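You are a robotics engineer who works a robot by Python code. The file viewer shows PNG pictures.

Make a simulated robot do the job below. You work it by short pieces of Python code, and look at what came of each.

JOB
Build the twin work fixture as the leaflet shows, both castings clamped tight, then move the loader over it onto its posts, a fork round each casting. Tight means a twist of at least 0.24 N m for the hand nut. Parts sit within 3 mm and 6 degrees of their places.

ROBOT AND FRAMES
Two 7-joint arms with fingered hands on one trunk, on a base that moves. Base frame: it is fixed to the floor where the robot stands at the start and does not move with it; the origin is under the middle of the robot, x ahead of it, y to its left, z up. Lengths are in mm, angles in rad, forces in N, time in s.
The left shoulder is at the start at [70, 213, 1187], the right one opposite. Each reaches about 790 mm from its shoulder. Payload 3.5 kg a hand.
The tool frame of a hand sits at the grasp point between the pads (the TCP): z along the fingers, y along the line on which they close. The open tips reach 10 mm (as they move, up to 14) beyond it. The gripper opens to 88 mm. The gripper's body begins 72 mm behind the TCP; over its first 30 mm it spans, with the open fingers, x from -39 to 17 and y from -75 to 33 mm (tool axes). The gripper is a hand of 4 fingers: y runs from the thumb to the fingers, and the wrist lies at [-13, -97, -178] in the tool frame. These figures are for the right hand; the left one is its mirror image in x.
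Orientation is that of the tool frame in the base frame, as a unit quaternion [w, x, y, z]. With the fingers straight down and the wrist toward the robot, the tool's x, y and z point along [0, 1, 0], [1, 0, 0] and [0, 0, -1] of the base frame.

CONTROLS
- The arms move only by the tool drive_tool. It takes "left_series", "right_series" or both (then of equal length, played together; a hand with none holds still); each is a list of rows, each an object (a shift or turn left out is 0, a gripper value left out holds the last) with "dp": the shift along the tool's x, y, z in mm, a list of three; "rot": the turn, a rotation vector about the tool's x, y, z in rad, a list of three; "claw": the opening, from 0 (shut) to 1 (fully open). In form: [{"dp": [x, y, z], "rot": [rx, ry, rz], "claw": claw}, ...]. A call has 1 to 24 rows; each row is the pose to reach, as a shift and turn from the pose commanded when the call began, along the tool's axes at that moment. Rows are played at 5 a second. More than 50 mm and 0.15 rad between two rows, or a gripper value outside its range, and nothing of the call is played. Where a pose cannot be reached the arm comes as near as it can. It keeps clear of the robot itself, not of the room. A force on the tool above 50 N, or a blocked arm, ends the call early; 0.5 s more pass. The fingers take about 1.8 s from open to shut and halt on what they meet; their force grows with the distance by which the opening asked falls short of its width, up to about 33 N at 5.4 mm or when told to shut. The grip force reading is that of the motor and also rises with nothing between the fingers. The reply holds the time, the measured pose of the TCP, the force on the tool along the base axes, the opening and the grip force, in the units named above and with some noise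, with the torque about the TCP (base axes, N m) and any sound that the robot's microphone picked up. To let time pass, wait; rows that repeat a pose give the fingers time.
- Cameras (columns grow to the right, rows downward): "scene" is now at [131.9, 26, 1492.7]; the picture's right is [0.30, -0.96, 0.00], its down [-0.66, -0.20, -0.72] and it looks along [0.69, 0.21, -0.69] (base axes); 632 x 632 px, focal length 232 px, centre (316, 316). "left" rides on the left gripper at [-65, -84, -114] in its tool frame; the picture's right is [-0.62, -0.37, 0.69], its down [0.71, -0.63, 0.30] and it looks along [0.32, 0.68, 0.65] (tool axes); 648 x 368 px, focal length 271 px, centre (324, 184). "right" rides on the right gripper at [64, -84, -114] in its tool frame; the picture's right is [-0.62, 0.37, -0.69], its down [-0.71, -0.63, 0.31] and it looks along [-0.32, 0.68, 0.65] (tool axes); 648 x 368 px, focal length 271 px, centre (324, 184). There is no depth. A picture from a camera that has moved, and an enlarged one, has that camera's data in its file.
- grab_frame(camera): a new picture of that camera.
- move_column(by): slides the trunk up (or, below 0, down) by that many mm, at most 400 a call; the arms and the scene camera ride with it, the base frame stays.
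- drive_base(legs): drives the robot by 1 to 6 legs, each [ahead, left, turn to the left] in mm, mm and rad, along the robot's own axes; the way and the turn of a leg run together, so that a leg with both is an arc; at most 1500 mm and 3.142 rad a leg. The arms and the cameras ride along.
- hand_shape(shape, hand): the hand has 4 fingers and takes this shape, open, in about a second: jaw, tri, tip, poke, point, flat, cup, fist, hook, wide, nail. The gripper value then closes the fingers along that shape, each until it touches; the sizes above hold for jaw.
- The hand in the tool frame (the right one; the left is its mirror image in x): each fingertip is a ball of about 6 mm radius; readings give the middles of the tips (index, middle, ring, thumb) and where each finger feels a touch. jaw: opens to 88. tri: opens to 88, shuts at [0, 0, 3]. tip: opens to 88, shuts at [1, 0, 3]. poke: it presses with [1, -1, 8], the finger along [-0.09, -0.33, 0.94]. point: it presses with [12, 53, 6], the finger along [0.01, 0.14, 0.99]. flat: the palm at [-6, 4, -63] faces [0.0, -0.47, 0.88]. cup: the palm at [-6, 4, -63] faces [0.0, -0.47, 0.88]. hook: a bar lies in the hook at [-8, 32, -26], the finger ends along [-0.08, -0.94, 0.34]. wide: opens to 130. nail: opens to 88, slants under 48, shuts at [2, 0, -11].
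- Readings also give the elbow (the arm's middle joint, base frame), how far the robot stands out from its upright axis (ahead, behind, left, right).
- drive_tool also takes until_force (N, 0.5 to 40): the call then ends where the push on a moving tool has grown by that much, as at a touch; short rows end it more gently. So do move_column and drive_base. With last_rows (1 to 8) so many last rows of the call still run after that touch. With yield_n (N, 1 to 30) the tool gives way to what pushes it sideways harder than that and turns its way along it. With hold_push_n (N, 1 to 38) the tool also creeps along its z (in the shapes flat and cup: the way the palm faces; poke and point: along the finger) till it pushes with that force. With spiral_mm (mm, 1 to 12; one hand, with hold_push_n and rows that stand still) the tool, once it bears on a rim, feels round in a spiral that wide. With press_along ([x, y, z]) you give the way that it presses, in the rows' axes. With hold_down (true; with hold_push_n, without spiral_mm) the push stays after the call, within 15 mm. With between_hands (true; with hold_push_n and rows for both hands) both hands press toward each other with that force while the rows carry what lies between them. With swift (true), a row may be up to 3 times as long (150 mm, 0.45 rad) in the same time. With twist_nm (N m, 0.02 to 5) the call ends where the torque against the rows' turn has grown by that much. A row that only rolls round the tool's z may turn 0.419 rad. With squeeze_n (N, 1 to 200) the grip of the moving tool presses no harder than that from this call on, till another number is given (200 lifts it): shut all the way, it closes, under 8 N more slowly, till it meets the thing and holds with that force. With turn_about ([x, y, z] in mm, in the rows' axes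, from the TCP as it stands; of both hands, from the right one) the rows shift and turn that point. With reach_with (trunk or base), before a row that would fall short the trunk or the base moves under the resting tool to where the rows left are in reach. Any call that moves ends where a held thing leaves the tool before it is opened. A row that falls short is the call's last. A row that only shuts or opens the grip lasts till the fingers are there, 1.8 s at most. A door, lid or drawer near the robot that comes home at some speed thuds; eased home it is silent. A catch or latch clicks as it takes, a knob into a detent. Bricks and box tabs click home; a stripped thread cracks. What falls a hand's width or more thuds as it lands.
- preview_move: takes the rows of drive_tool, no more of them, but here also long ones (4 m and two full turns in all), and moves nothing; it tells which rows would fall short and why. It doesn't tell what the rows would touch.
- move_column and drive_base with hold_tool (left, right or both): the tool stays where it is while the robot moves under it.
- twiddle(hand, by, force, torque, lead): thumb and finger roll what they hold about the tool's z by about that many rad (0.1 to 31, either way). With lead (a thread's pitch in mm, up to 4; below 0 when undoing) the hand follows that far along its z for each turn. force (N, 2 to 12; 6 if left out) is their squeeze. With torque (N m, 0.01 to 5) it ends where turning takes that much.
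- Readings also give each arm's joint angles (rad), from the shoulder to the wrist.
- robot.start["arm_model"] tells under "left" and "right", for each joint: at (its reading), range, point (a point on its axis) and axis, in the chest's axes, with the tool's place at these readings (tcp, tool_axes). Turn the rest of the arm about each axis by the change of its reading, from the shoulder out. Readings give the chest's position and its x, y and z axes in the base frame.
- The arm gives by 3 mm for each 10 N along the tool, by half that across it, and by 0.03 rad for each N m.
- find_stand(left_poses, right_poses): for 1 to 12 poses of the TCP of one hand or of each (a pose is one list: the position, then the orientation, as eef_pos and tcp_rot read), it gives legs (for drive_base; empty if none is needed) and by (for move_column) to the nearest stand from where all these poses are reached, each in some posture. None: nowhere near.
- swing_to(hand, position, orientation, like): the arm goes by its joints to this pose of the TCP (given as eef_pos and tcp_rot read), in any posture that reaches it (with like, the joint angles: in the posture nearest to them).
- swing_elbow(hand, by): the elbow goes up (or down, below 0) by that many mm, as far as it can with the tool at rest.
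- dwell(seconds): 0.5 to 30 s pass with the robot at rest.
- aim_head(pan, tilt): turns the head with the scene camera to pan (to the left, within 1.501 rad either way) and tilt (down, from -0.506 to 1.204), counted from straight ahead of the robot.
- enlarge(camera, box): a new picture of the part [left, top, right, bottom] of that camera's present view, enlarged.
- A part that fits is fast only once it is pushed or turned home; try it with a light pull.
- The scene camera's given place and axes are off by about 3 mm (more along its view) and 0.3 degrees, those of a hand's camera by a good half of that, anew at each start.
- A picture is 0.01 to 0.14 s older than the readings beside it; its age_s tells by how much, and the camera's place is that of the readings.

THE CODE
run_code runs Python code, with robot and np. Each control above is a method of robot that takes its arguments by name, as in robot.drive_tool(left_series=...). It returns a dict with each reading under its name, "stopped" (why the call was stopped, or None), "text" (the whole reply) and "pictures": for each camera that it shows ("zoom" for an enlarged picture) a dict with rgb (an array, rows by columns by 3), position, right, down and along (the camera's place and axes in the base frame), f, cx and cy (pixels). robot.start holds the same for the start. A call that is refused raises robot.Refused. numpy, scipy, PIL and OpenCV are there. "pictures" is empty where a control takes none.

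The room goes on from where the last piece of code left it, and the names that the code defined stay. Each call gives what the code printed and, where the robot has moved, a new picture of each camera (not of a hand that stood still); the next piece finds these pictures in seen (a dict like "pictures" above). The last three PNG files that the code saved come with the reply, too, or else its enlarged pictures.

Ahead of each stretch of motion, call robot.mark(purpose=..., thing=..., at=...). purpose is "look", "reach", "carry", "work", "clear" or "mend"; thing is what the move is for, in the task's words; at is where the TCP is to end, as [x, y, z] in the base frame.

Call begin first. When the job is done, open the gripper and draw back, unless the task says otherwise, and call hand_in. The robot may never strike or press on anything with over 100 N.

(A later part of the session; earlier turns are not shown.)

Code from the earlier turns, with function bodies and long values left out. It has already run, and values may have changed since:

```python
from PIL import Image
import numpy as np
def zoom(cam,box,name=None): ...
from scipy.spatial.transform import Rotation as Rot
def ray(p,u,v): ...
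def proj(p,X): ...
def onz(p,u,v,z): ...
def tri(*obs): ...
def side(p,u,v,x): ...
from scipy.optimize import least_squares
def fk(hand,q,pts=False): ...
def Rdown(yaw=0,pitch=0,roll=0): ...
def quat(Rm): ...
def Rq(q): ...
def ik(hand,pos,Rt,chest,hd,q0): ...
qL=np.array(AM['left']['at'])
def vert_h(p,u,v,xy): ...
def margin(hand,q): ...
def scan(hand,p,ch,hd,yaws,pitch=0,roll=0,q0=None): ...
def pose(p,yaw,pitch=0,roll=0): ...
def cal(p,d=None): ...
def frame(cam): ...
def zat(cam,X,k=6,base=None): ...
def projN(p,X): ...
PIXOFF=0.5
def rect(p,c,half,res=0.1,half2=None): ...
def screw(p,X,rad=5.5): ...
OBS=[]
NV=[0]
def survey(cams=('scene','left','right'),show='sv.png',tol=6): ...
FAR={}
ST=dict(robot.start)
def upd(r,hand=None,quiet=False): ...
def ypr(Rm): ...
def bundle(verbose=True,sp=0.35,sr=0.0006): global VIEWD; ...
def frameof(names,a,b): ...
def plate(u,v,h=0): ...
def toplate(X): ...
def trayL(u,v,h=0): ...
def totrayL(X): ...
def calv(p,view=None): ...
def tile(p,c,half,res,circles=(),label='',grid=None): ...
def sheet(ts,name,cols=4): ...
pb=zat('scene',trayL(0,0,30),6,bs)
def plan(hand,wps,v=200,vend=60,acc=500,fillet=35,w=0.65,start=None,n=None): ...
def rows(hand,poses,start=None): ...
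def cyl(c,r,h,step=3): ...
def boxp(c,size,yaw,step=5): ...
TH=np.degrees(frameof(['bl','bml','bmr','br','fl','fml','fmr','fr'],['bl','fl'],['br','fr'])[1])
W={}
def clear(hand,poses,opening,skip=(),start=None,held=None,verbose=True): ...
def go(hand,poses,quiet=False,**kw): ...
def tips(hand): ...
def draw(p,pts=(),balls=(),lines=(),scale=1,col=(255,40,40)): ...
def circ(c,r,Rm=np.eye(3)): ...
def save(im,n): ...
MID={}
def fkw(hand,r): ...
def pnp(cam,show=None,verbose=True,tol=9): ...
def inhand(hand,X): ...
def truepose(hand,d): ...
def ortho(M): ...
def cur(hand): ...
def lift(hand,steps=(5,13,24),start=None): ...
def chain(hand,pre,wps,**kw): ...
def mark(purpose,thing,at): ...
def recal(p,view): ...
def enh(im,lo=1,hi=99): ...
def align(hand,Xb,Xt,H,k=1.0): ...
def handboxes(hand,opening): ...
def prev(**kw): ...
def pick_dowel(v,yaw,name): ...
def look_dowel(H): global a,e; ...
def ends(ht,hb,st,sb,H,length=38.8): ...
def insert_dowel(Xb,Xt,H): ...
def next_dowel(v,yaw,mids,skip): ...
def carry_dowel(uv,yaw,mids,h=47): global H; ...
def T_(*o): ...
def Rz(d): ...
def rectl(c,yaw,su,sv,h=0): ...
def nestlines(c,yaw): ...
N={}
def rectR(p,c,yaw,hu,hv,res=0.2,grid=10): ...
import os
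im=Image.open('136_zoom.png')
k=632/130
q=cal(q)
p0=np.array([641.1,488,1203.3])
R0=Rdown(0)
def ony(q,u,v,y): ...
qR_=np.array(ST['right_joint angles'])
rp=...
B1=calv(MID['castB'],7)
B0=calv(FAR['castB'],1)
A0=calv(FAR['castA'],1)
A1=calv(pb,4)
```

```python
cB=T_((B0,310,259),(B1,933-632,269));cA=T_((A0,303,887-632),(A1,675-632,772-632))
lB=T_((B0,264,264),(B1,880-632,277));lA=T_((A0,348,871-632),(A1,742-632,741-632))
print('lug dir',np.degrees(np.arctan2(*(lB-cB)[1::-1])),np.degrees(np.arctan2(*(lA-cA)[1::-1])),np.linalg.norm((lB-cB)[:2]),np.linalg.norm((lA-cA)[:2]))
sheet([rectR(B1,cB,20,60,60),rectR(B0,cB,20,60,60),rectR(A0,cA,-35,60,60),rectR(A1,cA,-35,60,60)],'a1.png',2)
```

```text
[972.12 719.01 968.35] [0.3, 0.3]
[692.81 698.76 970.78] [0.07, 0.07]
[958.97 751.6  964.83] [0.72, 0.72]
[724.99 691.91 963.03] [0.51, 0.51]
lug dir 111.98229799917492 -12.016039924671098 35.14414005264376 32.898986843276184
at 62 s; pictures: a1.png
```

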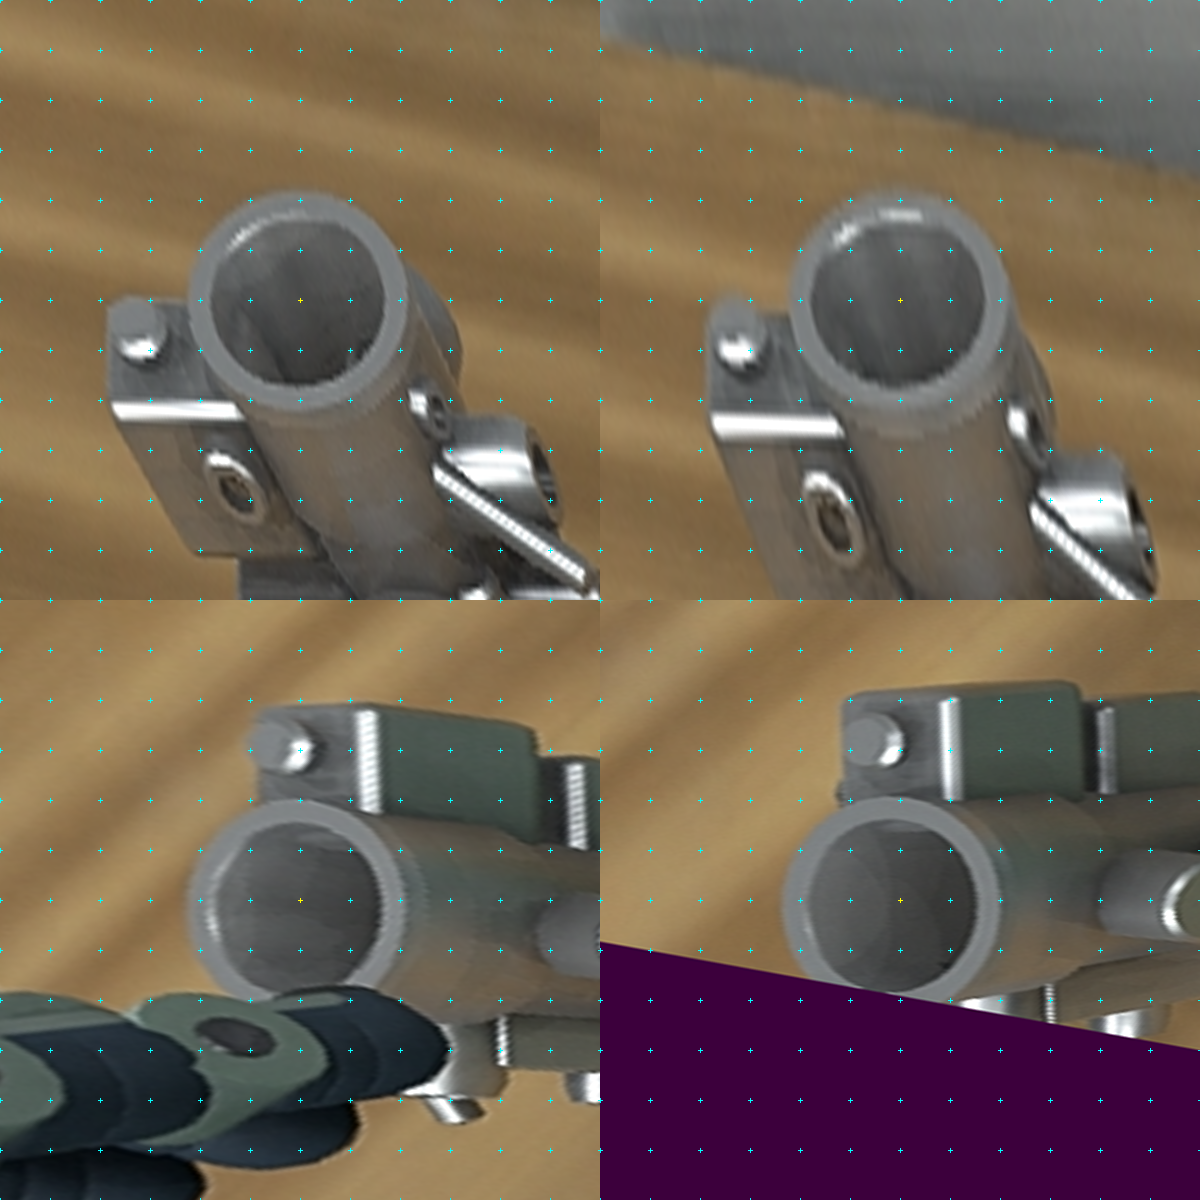

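```python
for ch,hd in (([350,280,1186],7),([340,270,1186],0),([345,300,1186],0),([330,330,1186],0),([350,250,1186],-5),([330,280,1136],0)):
    print(ch,hd)
    print('  R: L',scan('right',plate(0,168,14),ch,hd,[7],0,20,qR_),scan('right',plate(0,168,140),ch,hd,[7],0,20,qR_),'| L: B',scan('left',[972,719,957],ch,hd,[20],0,0,qL),scan('left',[972,719,1080],ch,hd,[20],0,0,qL),'stL',scan('left',plate(0,168,97),ch,hd,[-20,7],0,0,qL),'A',scan('left',[707,689,957],ch,hd,[-35],0,0,qL))
for ch,hd in (([264,76,1186],0),([280,110,1186],0),([290,140,1186],7),([310,170,1186],10)):
    print(ch,hd,'stL',scan('left',plate(0,168,97),ch,hd,[-20,7],0,0,qL),'stR',scan('left',plate(0,-177,97),ch,hd,[-83,-23],0,0,qL),scan('left',plate(0,-177,140),ch,hd,[-83,-23],0,0,qL),'heelR',scan('left',plate(92,-168,75),ch,hd,[-60,-40,-20,0],0,0,qL),'heelL',scan('left',plate(-92,168,75),ch,hd,[-83,-60,-40],0,0,qL))
```

```text
[350, 280, 1186] 7
  R: L 7:ok(0.17) 7:ok(0.08) | L: B 20:ok(0.43) 20:ok(0.43) stL -20:ok(0.03) 7:ok(0.03) A -35:ok(0.31)
[340, 270, 1186] 0
  R: L 7:ok(0.31) 7:ok(0.24) | L: B 20:ok(0.57) 20:ok(0.55) stL -20:9 7:ok(0.03) A -35:ok(0.34)
[345, 300, 1186] 0
  R: L 7:ok(0.23) 7:ok(0.14) | L: B 20:ok(0.47) 20:ok(0.45) stL -20:ok(0.03) 7:ok(0.03) A -35:ok(0.35)
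[330, 330, 1186] 0
  R: L 7:ok(0.20) 7:ok(0.12) | L: B 20:ok(0.41) 20:ok(0.40) stL -20:ok(0.03) 7:ok(0.03) A -35:ok(0.35)
[350, 250, 1186] -5
  R: L 7:ok(0.18) 7:ok(0.31) | L: B 20:ok(0.70) 20:ok(0.66) stL -20:40 7:30 A -35:ok(0.35)
[330, 280, 1136] 0
  R: L 7:ok(0.26) 7:ok(0.27) | L: B 20:ok(0.54) 20:ok(0.57) stL -20:ok(0.03) 7:ok(0.03) A -35:ok(0.32)
[264, 76, 1186] 0 stL -20:ok(0.21) 7:ok(0.03) stR -83:ok(0.03) -23:ok(0.03) -83:ok(0.03) -23:ok(0.03) heelR -60:ok(0.03) -40:ok(0.03) -20:ok(0.03) 0:ok(0.03) heelL -83:ok(0.20) -60:ok(0.21) -40:ok(0.06)
[280, 110, 1186] 0 stL -20:ok(0.10) 7:ok(0.03) stR -83:ok(0.03) -23:ok(0.03) -83:ok(0.03) -23:ok(0.03) heelR -60:ok(0.03) -40:ok(0.03) -20:ok(0.03) 0:ok(0.03) heelL -83:ok(0.24) -60:ok(0.08) -40:17
[290, 140, 1186] 7 stL -20:ok(0.03) 7:ok(0.03) stR -83:ok(0.03) -23:ok(0.03) -83:ok(0.03) -23:ok(0.03) heelR -60:ok(0.03) -40:ok(0.03) -20:ok(0.03) 0:12 heelL -83:ok(0.15) -60:ok(0.10) -40:14
[310, 170, 1186] 10 stL -20:ok(0.03) 7:ok(0.03) stR -83:ok(0.03) -23:10 -83:ok(0.03) -23:9 heelR -60:ok(0.03) -40:ok(0.03) -20:13 0:42 heelL -83:ok(0.03) -60:ok(0.03) -40:25
at 62 s; pictures: none, as the robot has not moved
```

```python
ZT=880.7
for k in N: N[k][0][2]=899.3
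N['nest1'][1]=1.7;N['nest2'][1]=-5.0
W['castA']=np.vstack([cyl(np.r_[cA[:2],ZT],23,89),cyl(np.r_[cA[:2],ZT],42,62),boxp(np.r_[cA[:2],ZT+35]+Rz(-35)@[30,0,0],(20,24,50),-35)])
W['castB']=np.vstack([cyl(np.r_[cB[:2],ZT],23,89),cyl(np.r_[cB[:2],ZT],42,62),boxp(np.r_[cB[:2],ZT+35]+Rz(110)@[30,0,0],(20,24,50),110)])
def both(pl,pr,**kw):
    n=max(len(pl),len(pr));pl=pl+[pl[-1]]*(n-len(pl));pr=pr+[pr[-1]]*(n-len(pr))
    return upd(robot.drive_tool(left_series=rows('left',pl),right_series=rows('right',pr),**kw))
p,Rm=cur('left')
pre=[(p,Rm,0.22),(p+[0,0,10],Rm,0.22),(p+[0,0,28],Rm,0.25)]
pl=chain('left',pre,[(p+[0,0,80],Rm),(np.array([735,120,1070]),Rdown(-38),0.8),(np.array([770,480,1120]),Rdown(10))],fillet=50,v=225)
c,yaw=N['nest2'];G=np.r_[c[:2],895]+Rz(yaw)@[0,3,0]
pr=plan('right',[(G+[0,0,70],Rdown(yaw),0.85),(G+[0,0,28],None)],v=120)
print(len(pl),len(pr));clear('left',pl,24,skip=['dRo']);
n=len(pl);pr=plan('right',[(G+[0,0,70],Rdown(yaw),0.85),(G+[0,0,28],None)],v=120,n=n)
if prev(left=pl,right=pr):
    mark('reach','nest',G);r=both(pl,pr);print(r['right_fingertips'],cur('right')[0]-G)
    survey(show='sv.png');bundle()
```

```text
19 10
clearance (mm,row,box) {'studR': (23.0, 1, 3), 'dRi': (19.5, 1, 1)}
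preview: every row is in reach
left pos [ 770.7  480.5 1118.3] ypr [9.82 0.01 0.16] F [0.2, -0.4, -0.2] M [0.0, -0.01, 0.0] w 70.4 gf 0.1
right pos [ 871.  -352.5  921.7] ypr [-4.94  0.08  0.08] F [0.2, -0.4, 0.4] M [-0.02, -0.02, 0.0] w 75.6 gf 0.0
{"left joints allow a turn about the tool's z of": [2.269, -2.618], "right joints allow a turn about the tool's z of": [1.396, -1.047]}
[[4.3, 42.9, 4.1], [-9.2, 44.8, 2.2], [-22.4, 44.5, 0.1], [-0.1, -43.4, 3.1]] [ 0.63 -0.55 27.42]
scene [-2.27  2.29 -1.14] [-0.11  0.04 -0.17] +- [0.61 1.26 1.14]
left [-2.9   0.89  1.3 ] [-0.02  0.02 -0.07] +- [1.11 0.59 1.07]
right [-2.11 -0.34 -2.67] [-0.09 -0.05 -0.17] +- [1.16 0.73 1.1 ]
z [901.87 897.69 888.09] [1.58 1.58 1.59] rms px 0.8337956250207011 rms mm 0.14475570811419827
worst [(98, 'br', [-0.9, 1.79]), (97, 'bmr', [0.08, -0.36]), (99, 'Rbl', [0.23, -0.09]), (78, 'fmr', [-0.21, -0.04])]
views [[ 0.37  0.67 -0.07 -0.44  0.32  0.2 ]
 [-0.02 -0.33  0.51  0.33  0.    0.  ]
 [-0.12 -0.19 -0.52  0.43 -0.03  0.29]
 [-0.04  0.04 -0.06 -0.08  0.05 -0.05]
 [-0.08  0.31 -0.04 -0.25 -0.04  0.17]
 [-0.14  0.05 -0.12 -0.02 -0.08 -0.01]]
at 67 s; pictures: scene, right, left, sv.png
```

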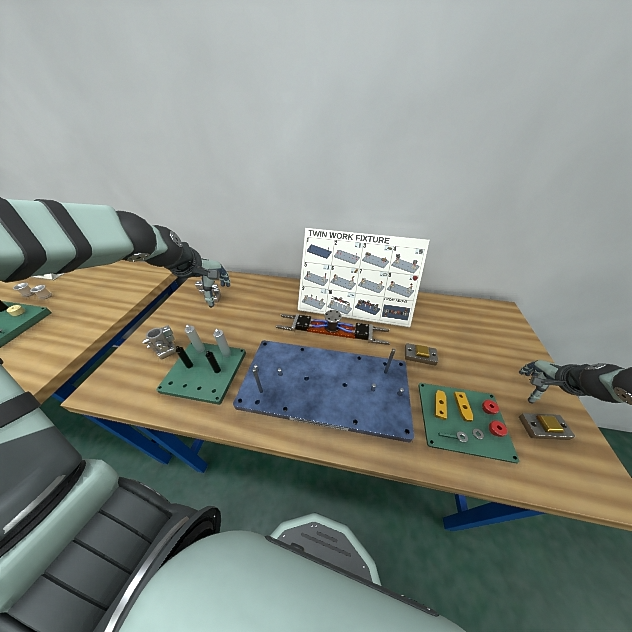

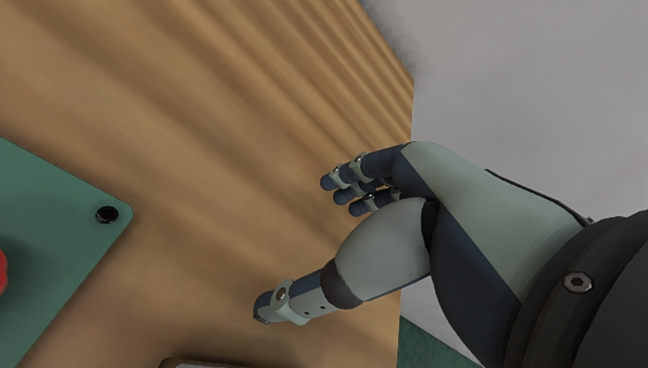

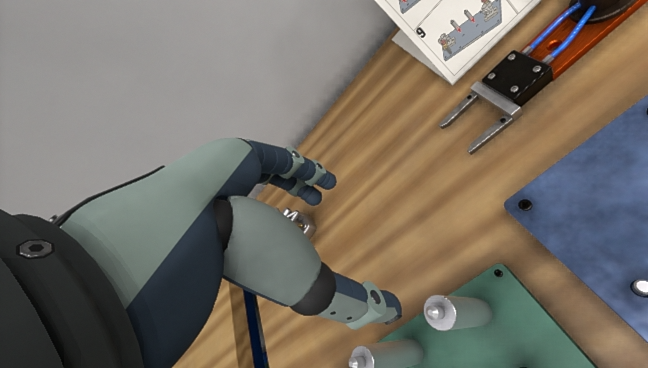

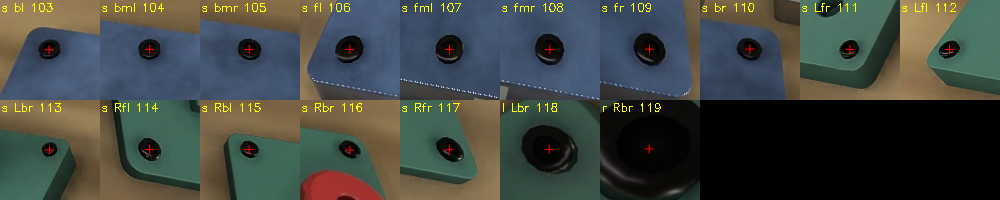

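```python
print(r['text'])
OBS[:]=[o for i,o in enumerate(OBS) if i not in (97,)];bundle(False)
bs=frame('scene');X=onz(cal(bs),547,425,899);print(X)
S2=cal(zat('scene',X,6,bs));q=cal(zat('scene',plate(0,-168),6,bs));q2=cal(zat('scene',plate(0,168),6,bs))
L=[circ(plate(0,v,24),3.8) for v in(204,132,-132,-204)]
sheet([S2['rgb'],draw(q,lines=L+nestlines(*N['nest1'])[-2:]),draw(q2,lines=L)],'a1.png',3)
```

```text
clock: 67.2
left_eef_pos: [770.7, 480.5, 1118.3]
left_tcp_rot: [-0.001, 0.644, 0.765, 0.001]
left_wrist_force: [0.2, -0.4, -0.2]
left_moment: [0.0, -0.01, 0.0]
left_grip_width: 70.4
left_finger_force: 0.1
left_shape: tri
left_fingertips: [[-7.8, 41.3, 2.1], [7.6, 41.4, 2.3], [20.7, -6.2, -47.3], [0.7, -42.9, 2.8]]
left_joint angles: [2.944, 0.553, -0.134, 1.833, 0.36, -0.293, -0.503]
left_elbow: [407.3, 446.3, 1423.3]
right_eef_pos: [871.0, -352.5, 921.7]
right_tcp_rot: [0.0, 0.737, 0.676, 0.001]
right_wrist_force: [0.2, -0.4, 0.4]
right_moment: [-0.02, -0.02, 0.0]
right_grip_width: 75.6
right_finger_force: 0.0
right_shape: jaw
right_fingertips: [[4.3, 42.9, 4.1], [-9.2, 44.8, 2.2], [-22.4, 44.5, 0.1], [-0.1, -43.4, 3.1]]
right_joint angles: [2.075, 0.815, 0.419, 1.325, 0.346, -0.096, -0.833]
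right_elbow: [529.4, -344.7, 1264.9]
left joints allow a turn about the tool's z of: [2.269, -2.618]
right joints allow a turn about the tool's z of: [1.396, -1.047]
trunk travel left (down, up): [-749.0, 91.0]
robot x, y, heading: [260.6, 76.9, -0.001]
stands out: [673.0, 265.0, 457.0, 493.0]
chest position: [265.1, 73.6, 1185.4]
chest axes: [[1.0, -0.0013, -0.003], [0.0013, 1.0, 0.0002], [0.003, -0.0002, 1.0]]
head pan, tilt: [0.3, 0.761]
[ 778.19 -378.82  899.  ]
at 67 s; pictures: a1.png
```

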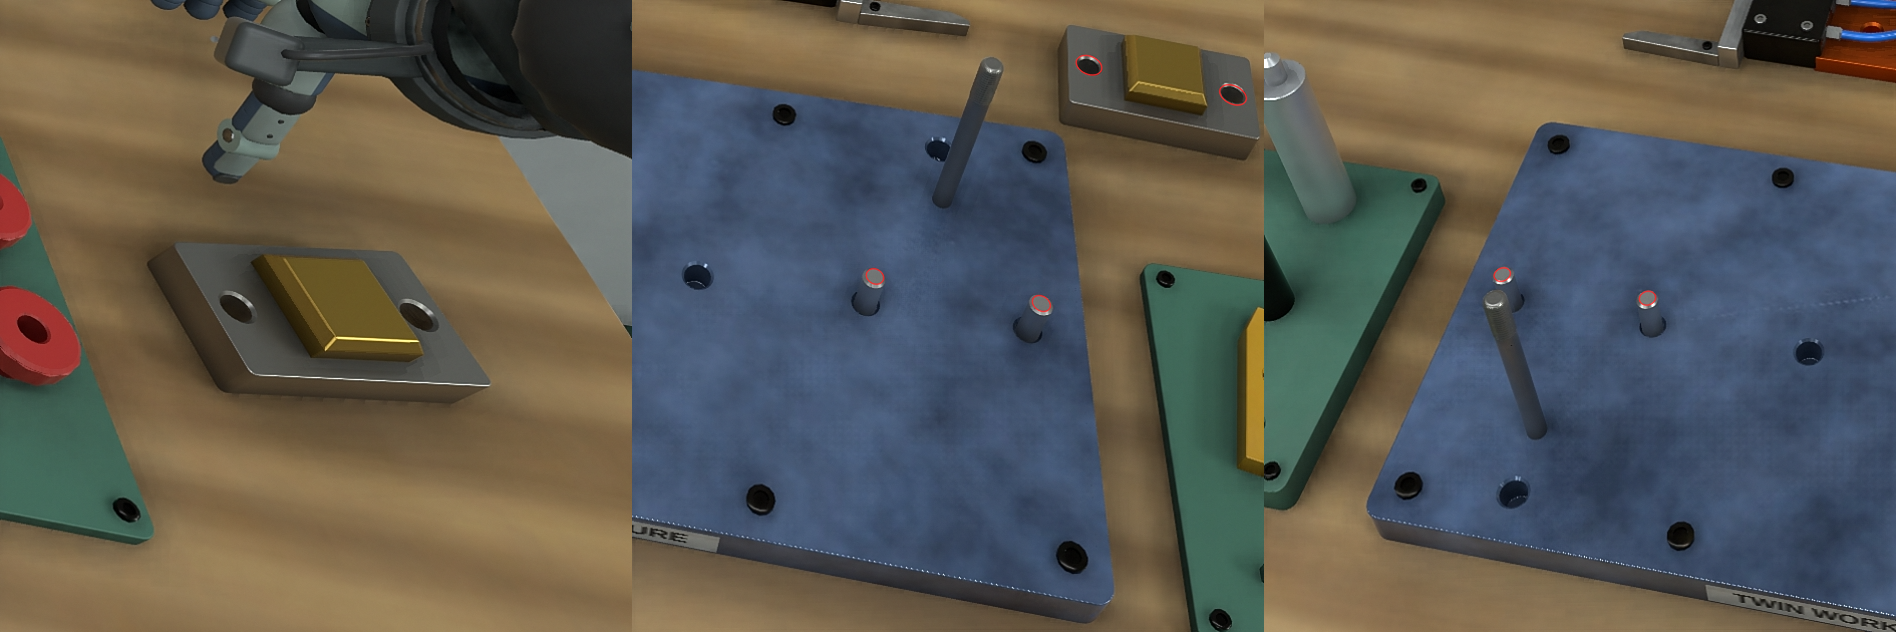

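```python
def nestlines(c,yaw,Rm=None):
    Rm=Rz(yaw) if Rm is None else Rm
    rl=lambda su,sv,h:np.array([np.array(c)+Rm@[a_*su/2,b_*sv/2,h] for a_,b_ in[(1,1),(1,-1),(-1,-1),(-1,1),(1,1)]])
    return [rl(54,94,0),rl(54,94,-18)[1:4],rl(32,32,12)]+[circ(c+Rm@[0,s*36,0],6.5,Rm) for s in(1,-1)]
u=onz(S2,237,306,899.3);v=onz(S2,419,315,899.3);d=u-v;print(np.linalg.norm(d))
N['nest2']=[(u+v)/2,np.degrees(np.arctan2(-d[0],d[1]))];print(N['nest2'])
save(draw(S2,lines=nestlines(*N['nest2']),scale=2)[400:900,250:1050],'a1.png')
c,yaw=N['nest2'];G=np.r_[c[:2],895]+Rz(yaw)@[0,3,0]
W['nuts']=np.vstack([cyl([790,-252,887],17,23),cyl([733,-258,887],17,23)])
p,Rm=cur('right')
pr=plan('right',[(p+[-15,-3,18],Rdown(-2)),(G+[12,3,48],Rdown(yaw)),(G+[0,0,26],None)],v=150,fillet=25)
clear('right',pr,76)
if prev(right=pr):
    mark('reach','nest',G);r=go('right',pr);print(cur('right')[0]-G)
    a=cal(zat('right',c,2.2));save(draw(a,lines=nestlines(c,yaw),scale=2),'a2.png')
```

```text
72.45244820340504
[array([ 780.23, -382.4 ,  899.3 ]), np.float64(14.430240026874475)]
clearance (mm,row,box) {}
preview: every row is in reach
right pos [ 777.5 -379.6  920.5] ypr [14.38 -0.16  0.02] F [0.5, 0.6, 0.3] M [-0.01, 0.0, 0.01] w 75.6 gf 0.1
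{"right joints allow a turn about the tool's z of": [2.443, -1.571]}
[-0.27 -0.23 25.4 ]
at 69 s; pictures: scene, right, a1.png, a2.png
```

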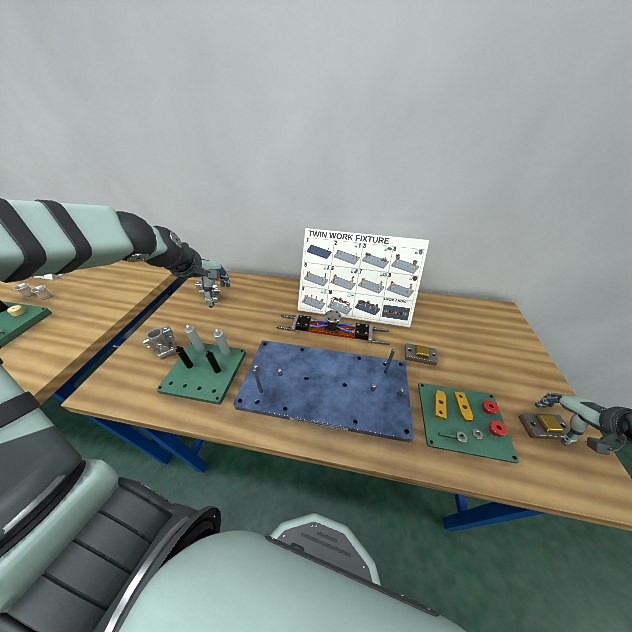

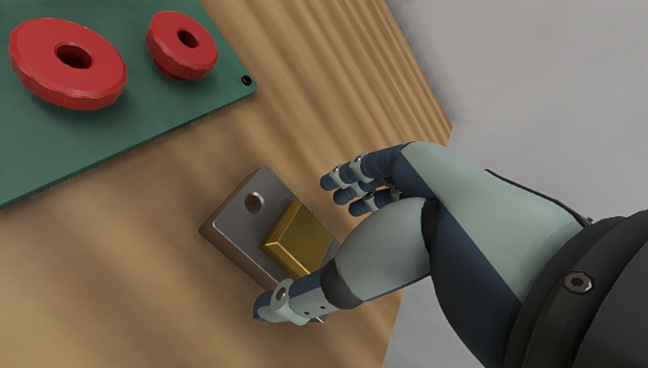

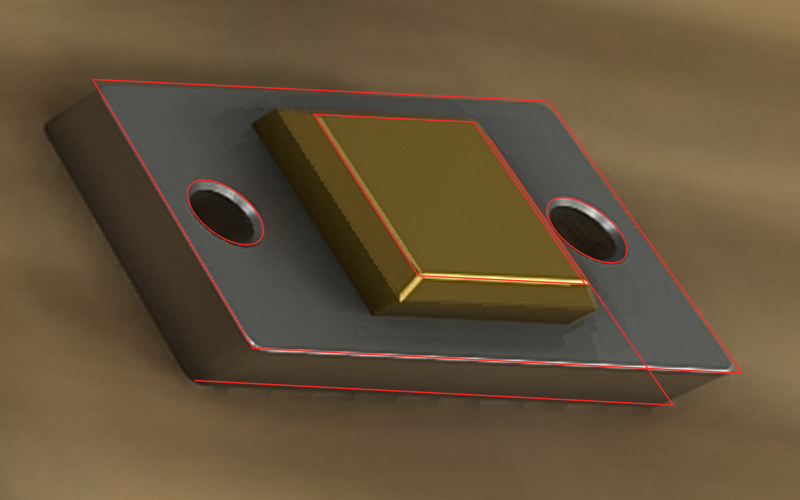

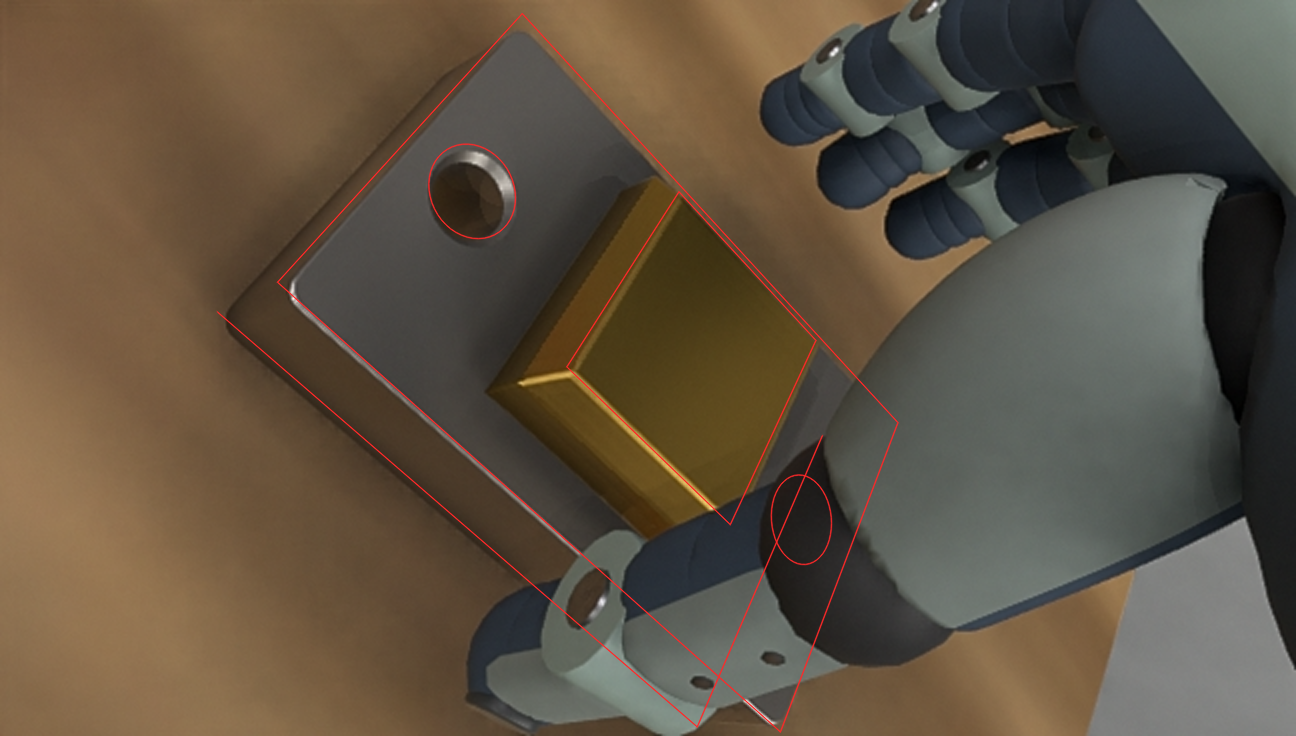

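```python
def nestlines(c,yaw,Rm=None):
    Rm=Rz(yaw) if Rm is None else Rm
    rl=lambda su,sv,h:np.array([np.array(c)+Rm@[a_*su/2,b_*sv/2,h] for a_,b_ in[(1,1),(1,-1),(-1,-1),(-1,1),(1,1)]])
    return [rl(53,93,0),rl(53,93,-18)[2:5],rl(32,32,12)]+[circ(c+Rm@[0,s*36,0],6.5,Rm) for s in(1,-1)]
G=np.r_[c[:2],894.5]+Rz(yaw)@[0,3,0]
ps=plan('right',[(G,Rdown(yaw))],v=100)+[(G,Rdown(yaw),0.0)]
r=go('right',ps,squeeze_n=26);print(r['right_fingertips'],cur('right')[0]-G)
a=cal(zat('right',c,2.5));save(draw(a,lines=nestlines(c,yaw),scale=2),'a2.png')
```

```text
right pos [ 776.8 -378.7  895.2] ypr [14.38 -0.16  0.02] F [-1.0, 0.0, -0.2] M [0.01, -0.05, 0.08] w 48.6 gf 25.7
{'right_touch': [[4.9, 29.4, 3.6], [-8.4, 29.3, 3.3], [-24.0, 28.9, -0.4], [-0.5, -25.4, 3.3]], "right joints allow a turn about the tool's z of": [2.269, -1.396]}
[[5.1, 32.9, 2.9], [-9.0, 32.4, 2.2], [-23.0, 33.9, -0.3], [0.3, -28.1, 2.8]] [-2.77  0.04  0.02]
at 71 s; pictures: scene, right, a2.png
```

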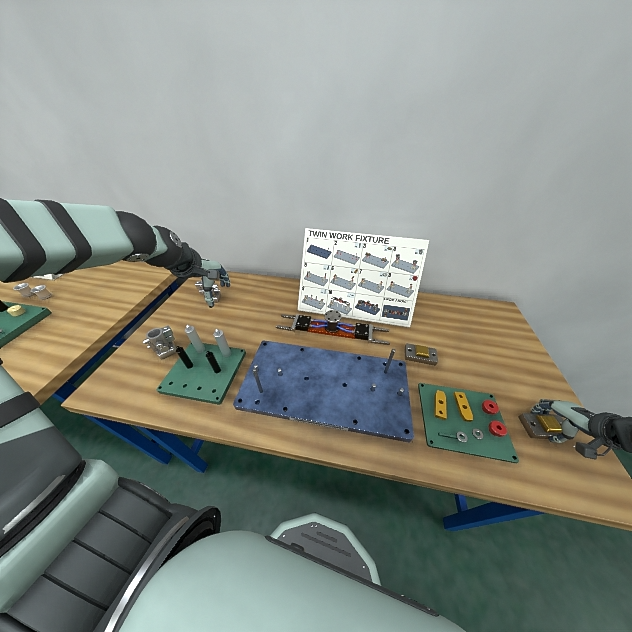

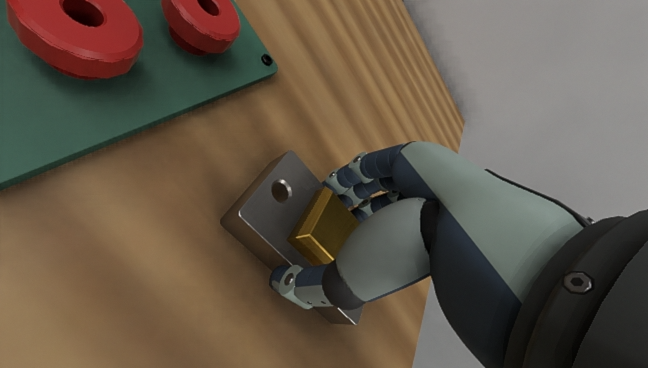

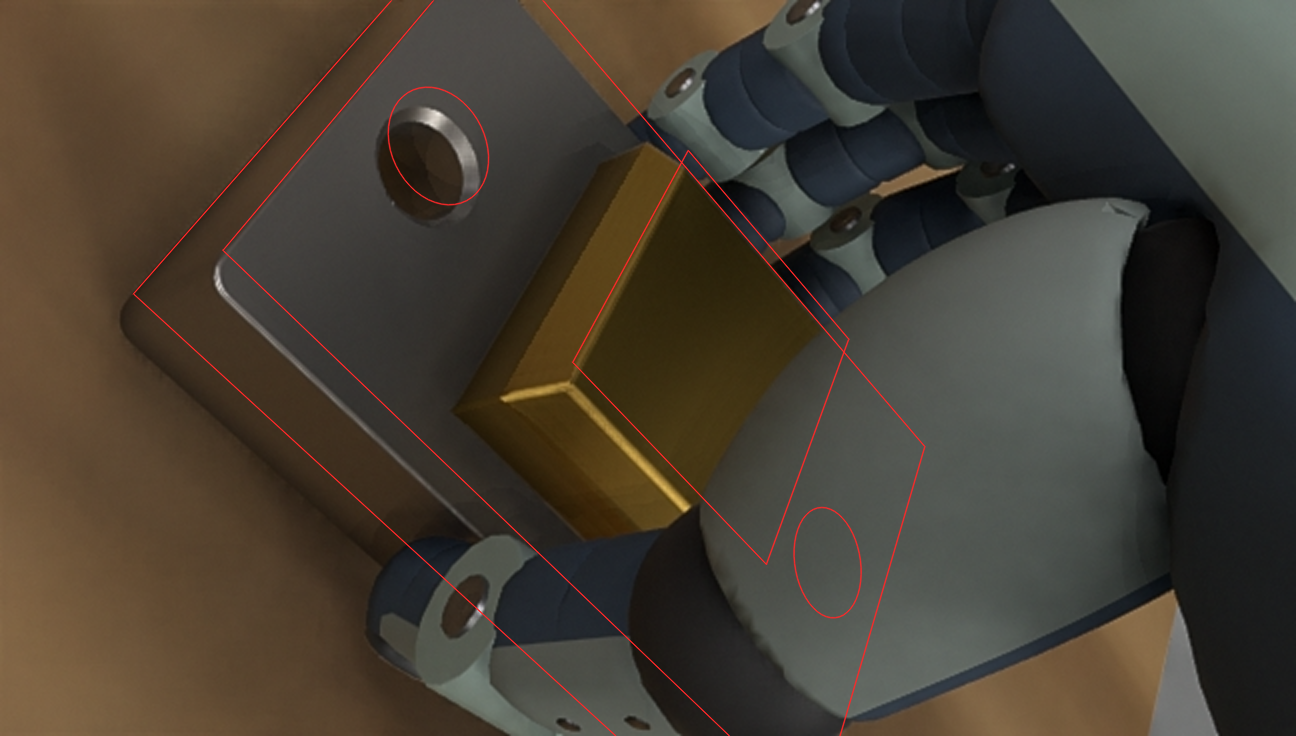

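```python
p,Rm=cur('right');X=plate(-1.5,-168+3,53)
ps=chain('right',lift('right',(4,13,28)),[(p+[0,0,70],Rm),(plate(-15,-260,95),Rdown(TH+1)),(X+[-5,0,30],Rdown(TH)),(X,Rdown(TH))],fillet=30,v=190)
c_=clear('right',ps,54,held=([-50,-27,-17],[44,29,14]));print(len(ps))
if prev(right=ps):
    mark('carry','nest',plate(0,-165,13));r=go('right',ps);print(r['right_fingertips'],toplate(cur('right')[0]))
    survey(cams=('right','scene'));bundle();vr=NV[0]-1;vs=NV[0]
    p,Rm=cur('right');cn=p+Rm@[-3,1,-4.5]
    a=calv(zat('right',cn+[0,10,-15],2.5),vr);e=calv(zat('scene',cn+[0,0,-15],8),vs)
    L=[circ(plate(0,v,24),3.8) for v in(-132,-204)]
    save(draw(a,lines=L+nestlines(cn,TH),scale=2),'a1.png');save(draw(e,lines=L+nestlines(cn,TH),scale=1.6),'a2.png')
```

```text
clearance (mm,row,box) {'studR': (10.6, 18, 1), 'dRi': (15.1, 18, 5), 'dRo': (14.7, 18, 5)}
18
preview: every row is in reach
right pos [750.1  13.2 956.4] ypr [ 6.81 -0.08  0.09] F [-0.4, 0.6, -9.0] M [0.07, -0.02, -0.01] w 40.8 gf 26.2
{'right_touch': [[4.6, 29.1, 2.5], [-9.1, 28.6, 3.6], [-23.3, 28.1, -0.1], [0.2, -25.0, 3.2]], "right joints allow a turn about the tool's z of": [1.396, -3.491]}
[[4.7, 31.1, 2.9], [-9.5, 32.5, 4.1], [-22.5, 32.0, -0.2], [-0.1, -28.9, 3.3]] [   2.4  -164.86   56.31]
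scene [-2.35  2.15 -1.23] [-0.1   0.04 -0.16] +- [0.59 1.29 1.17]
left [-3.17  0.71  1.  ] [-0.03  0.02 -0.06] +- [1.15 0.6  1.09]
right [-2.91 -0.39 -2.79] [-0.08  0.01 -0.16] +- [1.2  0.71 1.13]
z [902.39 898.23 888.66] [1.62 1.63 1.63] rms px 0.20267717470768176 rms mm 0.04953533231077449
worst [(78, 'fmr', [-0.21, -0.04]), (30, 'Rbr', [-0.17, -0.01]), (11, 'Lbl', [0.14, 0.04]), (100, 'Rbl', [-0.14, -0.04])]
views [[-0.09 -0.05 -0.63  0.38 -0.06  0.29]
 [-0.03  0.04 -0.06 -0.08  0.05 -0.04]
 [-0.06  0.32 -0.06 -0.26 -0.02  0.17]
 [-0.04 -0.01 -0.03  0.   -0.02  0.  ]
 [-1.03 -0.   -0.14  0.03 -0.44 -0.12]
 [-0.01  0.02 -0.13 -0.04  0.03  0.02]]
at 76 s; pictures: scene, right, sv.png, a1.png, a2.png
```

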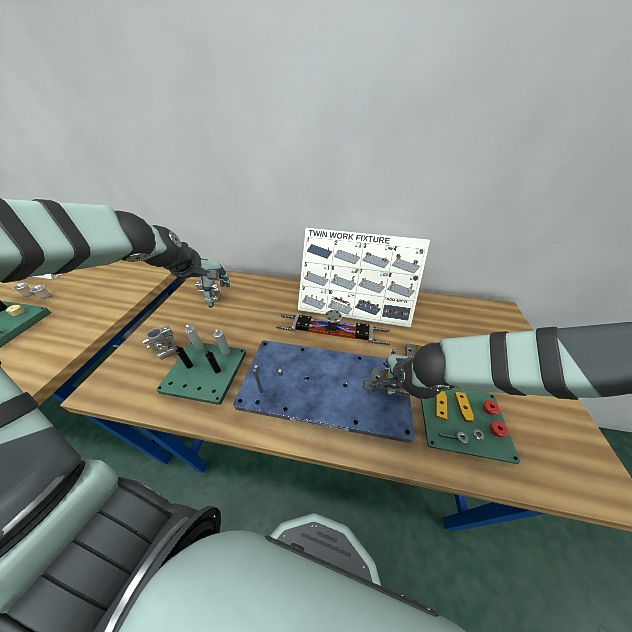

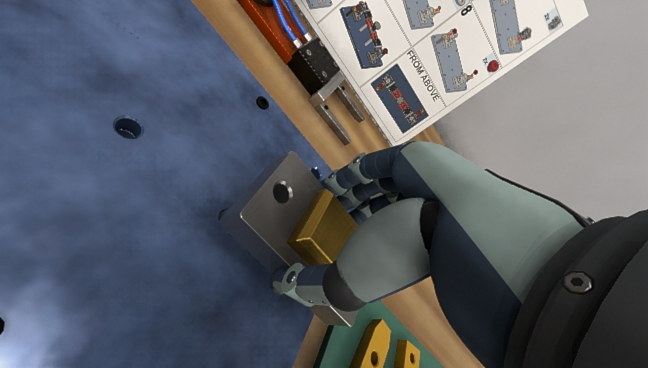

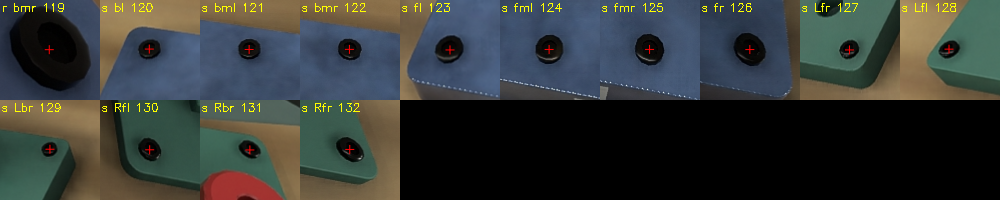

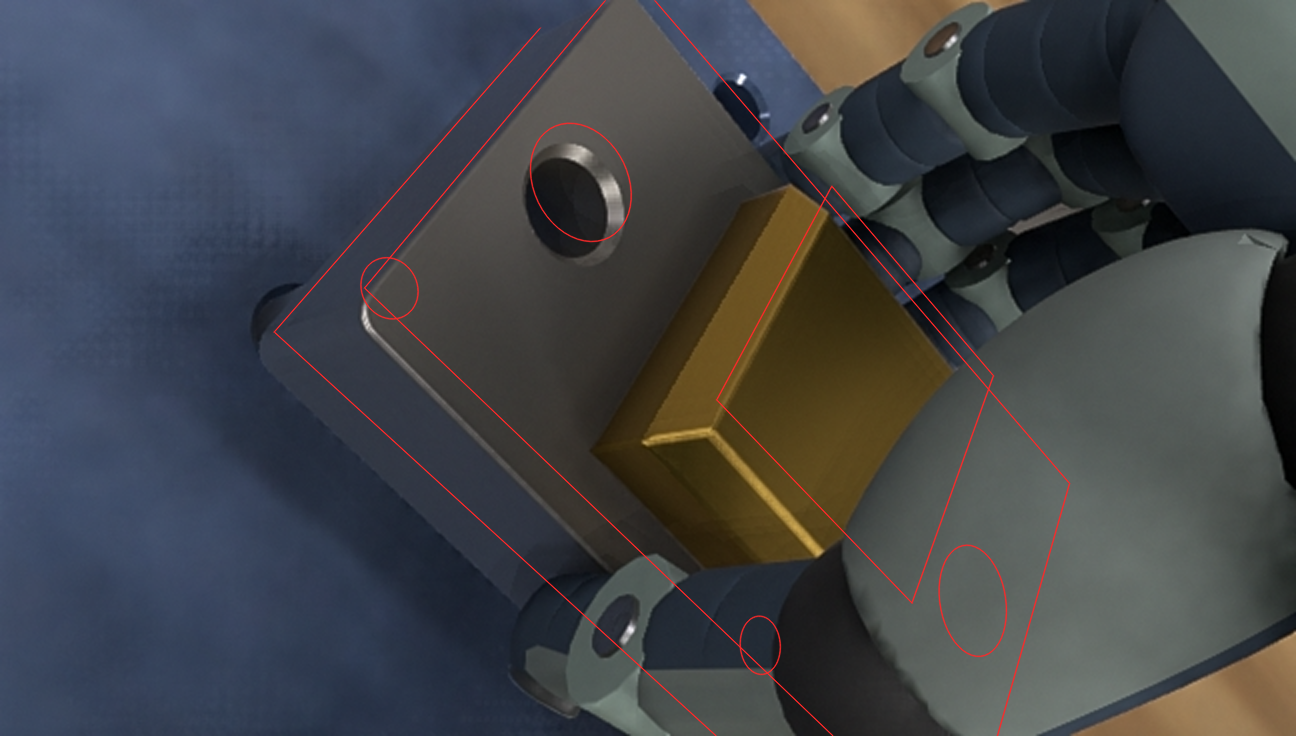

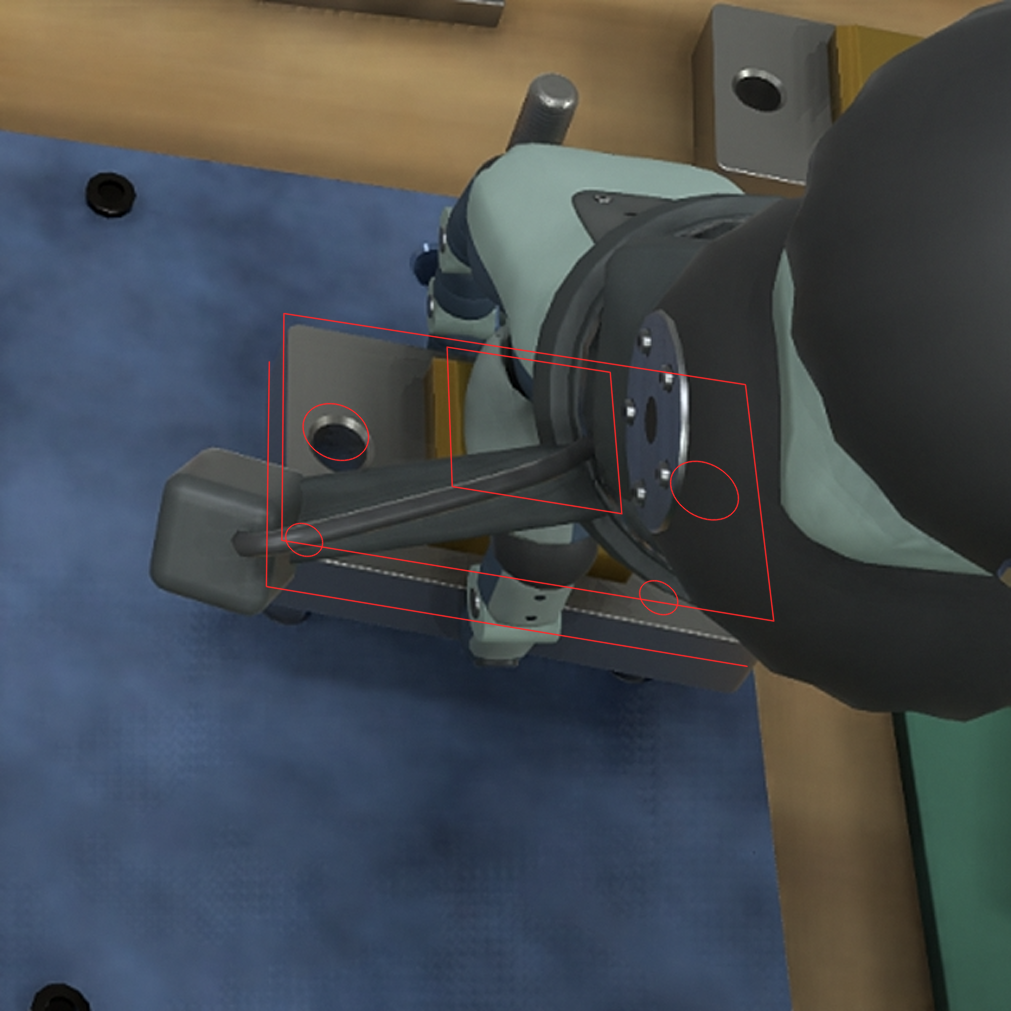

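```python
from scipy.ndimage import map_coordinates,gaussian_filter
def fitpose(c0,R0,pts=(),edges=(),prior=(20,.3),verbose=True):
    """pts: (pic,model point,pixel[,w]); edges: (pic,A,B,pixel[,w]) pixel lies on the model line AB. residuals in mm"""
    def pose(x): return c0+x[:3],Rot.from_rotvec(x[3:]).as_matrix()@R0
    def f(x):
        c,Rm=pose(x);o=[]
        for t in pts:
            q,m,uv=t[:3];X=c+Rm@np.array(m,float);o+=list((proj(q,X)-uv)*((X-q['position'])@q['along'])/q['f']*(t[3] if len(t)>3 else 1))
        for t in edges:
            q,A_,B_,uv=t[:4];A_=c+Rm@np.array(A_,float);B_=c+Rm@np.array(B_,float);og,d=ray(q,*uv);n=np.cross(d,B_-A_);o.append((A_-og)@n/np.linalg.norm(n)*(t[4] if len(t)>4 else 1))
        return np.r_[o,0.2*x[:3]/np.array(prior[0]),0.2*x[3:]/np.array(prior[1])]
    s=least_squares(f,np.zeros(6),x_scale=[1,1,1,.02,.02,.02],loss='soft_l1',f_scale=.3)
    if verbose:
        sd=.2*np.sqrt(np.diag(np.linalg.inv(s.jac.T@s.jac)))
        print('rms',np.sqrt((s.fun[:-6]**2).mean()).round(2),'sd',sd[:3],np.degrees(sd[3:]),('res '+str(s.fun[:-6].round(1))) if len(s.fun)<40 else '')
    return pose(s.x)
def eul(Rm): return Rot.from_matrix(Rz(-TH)@Rm).as_euler('ZYX',degrees=True)
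NE=dict(tn=([-26.5,-46,0],[-26.5,46,0]),tf=([26.5,-46,0],[26.5,46,0]),tl=([-26,46.5,0],[26,46.5,0]),tr=([-26,-46.5,0],[26,-46.5,0]),bn=([-26.5,-46,-18],[-26.5,46,-18]),bl=([-26,46.5,-18],[26,46.5,-18]),
 kn=([-16,-16,12],[-16,16,12]),kf=([16,-16,12],[16,16,12]),kl=([-16,16,12],[16,16,12]))
h=lambda u,v:np.array([u,v])/2;s_=lambda u,v:np.array([u,v])/1.6
pts=[(a,(0,36,0),h(575,204)),(e,(0,36,0),s_(338,442)),(a,(-16,16,12),h(711,431)),(a,(16,16,12),h(828,212)),(a,(-19,19,0),h(594,451))]
ed=[(a,*NE['tn'],h(400,362)),(a,*NE['tn'],h(600,562)),(e,*NE['tn'],s_(330,562)),(e,*NE['tn'],s_(720,636)),(a,*NE['tl'],h(420,233)),(a,*NE['tl'],h(580,35)),(e,*NE['tl'],s_(286,400)),
(a,*NE['tf'],h(680,55)),(a,*NE['tf'],h(770,160)),(e,*NE['tf'],s_(300,325)),(e,*NE['tf'],s_(420,347)),(a,*NE['bn'],h(300,405)),(a,*NE['bn'],h(500,592)),(e,*NE['bn'],s_(400,629)),(e,*NE['bn'],s_(720,690))]
cn,Rn=fitpose(cn,Rz(TH),pts,ed);print(toplate(cn),eul(Rn),inhand('right',cn))
a3=calv(zat('right',cn+Rn@[-26,-40,-5],4),vr);a4=calv(zat('right',cn+Rn@[0,36,0],4),vr)
L=nestlines(cn,0,Rn)+[circ(plate(0,v,0),6.5) for v in(-132,-204)]
sheet([draw(a3,lines=L),draw(a4,lines=L),draw(a,lines=L),draw(e,lines=L)[130:500]],'a1.png',2)
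```

```text
rms 0.29 sd [0.4  0.16 0.6 ] [0.85 0.34 0.48] res [-0.  -0.2 -0.1  0.5 -0.   0.3  0.1  0.  -0.   0.4  0.   0.   0.2 -0.2 -0.2  0.3 -0.2  0.3 -0.2 -0.4 -0.5  0.4  0.2  0.7  0.3]
[  -1.26 -167.75   61.11] [-0.49  0.74  2.44] [-2.83 -3.74 -5.3 ]
at 76 s; pictures: a1.png
```

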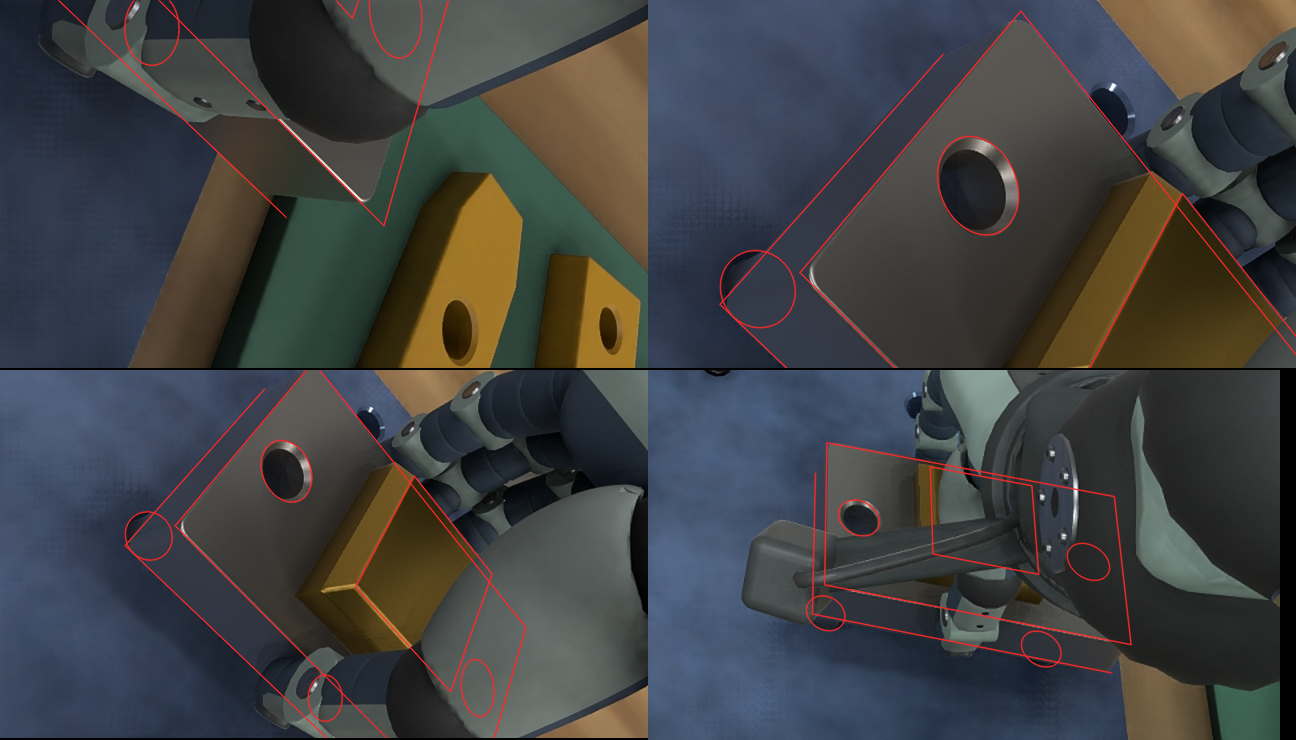

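```python
NE=dict(tn=([-26,-44,0],[-26,44,0]),tf=([26,-44,0],[26,44,0]),tl=([-24,46,0],[24,46,0]),tr=([-24,-46,0],[24,-46,0]),bn=([-26,-44,-18],[-26,44,-18]),bl=([-24,46,-18],[24,46,-18]),
 kn=([-16,-16,12],[-16,16,12]),kf=([16,-16,12],[16,16,12]),kl=([-16,16,12],[16,16,12]))
def nestlines(c,yaw,Rm=None):
    Rm=Rz(yaw) if Rm is None else Rm
    return [np.array([np.array(c)+Rm@np.array(x,float) for x in s]) for s in NE.values()]+[circ(c+Rm@[0,s*36,0],6.5,Rm) for s in(1,-1)]
def snap(q,c,Rm,A_,B_,t0=0,t1=1,n=6,rng=1.2):
    A_=np.array(A_,float);B_=np.array(B_,float);g=gaussian_filter(q['rgb'].astype(float),(0.8,0.8,0));out=[]
    for t in np.linspace(t0,t1,n):
        X=c+Rm@(A_+t*(B_-A_));u=proj(q,X);d=proj(q,X+Rm@(B_-A_)*.01)-u;d/=np.linalg.norm(d);nr=np.array([-d[1],d[0]])
        s=q['f']/((X-q['position'])@q['along']);k=np.arange(-rng*s,rng*s+.01,.25);al=np.arange(-4,4.1,1)
        P=u-PIXOFF+k[:,None,None]*nr+al[None,:,None]*d
        if P.min()<1 or P[...,0].max()>g.shape[1]-2 or P[...,1].max()>g.shape[0]-2: continue
        pr=np.stack([map_coordinates(g[...,ch],[P[...,1],P[...,0]],order=1).mean(1) for ch in range(3)],1)
        gr=np.linalg.norm(np.gradient(pr,axis=0),axis=1);i=gr.argmax()
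        if 0<i<len(k)-1 and gr[i]>0.25: out.append((q,A_,B_,u+k[i]*nr))
    return out
pts=[(a4,(0,36,0),(978-648+0.5,186)),(e,(0,36,0),s_(338,442)),(a,(-16,16,12),h(711,431)),(a,(16,16,12),h(828,212)),(a,(-19,19,0),h(594,451))]
ed=[(a,*NE['tn'],h(400,362)),(a,*NE['tn'],h(600,562)),(e,*NE['tn'],s_(330,562)),(e,*NE['tn'],s_(720,636)),(a3,*NE['tn'],(285,124)),(a3,*NE['tn'],(358,197)),(a3,*NE['tr'],(384,163))]
for it in range(2):
    es=snap(a4,cn,Rn,*NE['tl'],.05,.95)+snap(a4,cn,Rn,*NE['tf'],.75,.98,4)+snap(a,cn,Rn,*NE['bn'],.65,.98,5)+snap(e,cn,Rn,*NE['bn'],.02,.35,4)+snap(e,cn,Rn,*NE['bn'],.65,.85,3)+snap(e,cn,Rn,*NE['tf'],.75,.98,4)+snap(e,cn,Rn,*NE['tl'],.5,.98,3)+snap(a3,cn,Rn,*NE['bn'],.02,.2,3)
    cn,Rn=fitpose(cn,Rn,pts,ed+es);print(toplate(cn),eul(Rn),inhand('right',cn))
L=nestlines(cn,0,Rn)+[circ(plate(0,v,0),6.5) for v in(-132,-204)]
sheet([draw(a3,lines=L),draw(a4,lines=L),draw(a,lines=L),draw(e,lines=L)[130:500]],'a1.png',2)
```

```text
rms 0.44 sd [0.22 0.11 0.3 ] [0.38 0.3  0.24] 
[  -1.33 -167.26   60.72] [0.26 0.11 4.21] [-2.33 -3.81 -4.9 ]
rms 0.44 sd [0.2  0.11 0.27] [0.32 0.3  0.23] 
[  -1.52 -167.19   60.77] [0.16 0.3  4.39] [-2.27 -4.01 -4.95]
at 76 s; pictures: a1.png
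```

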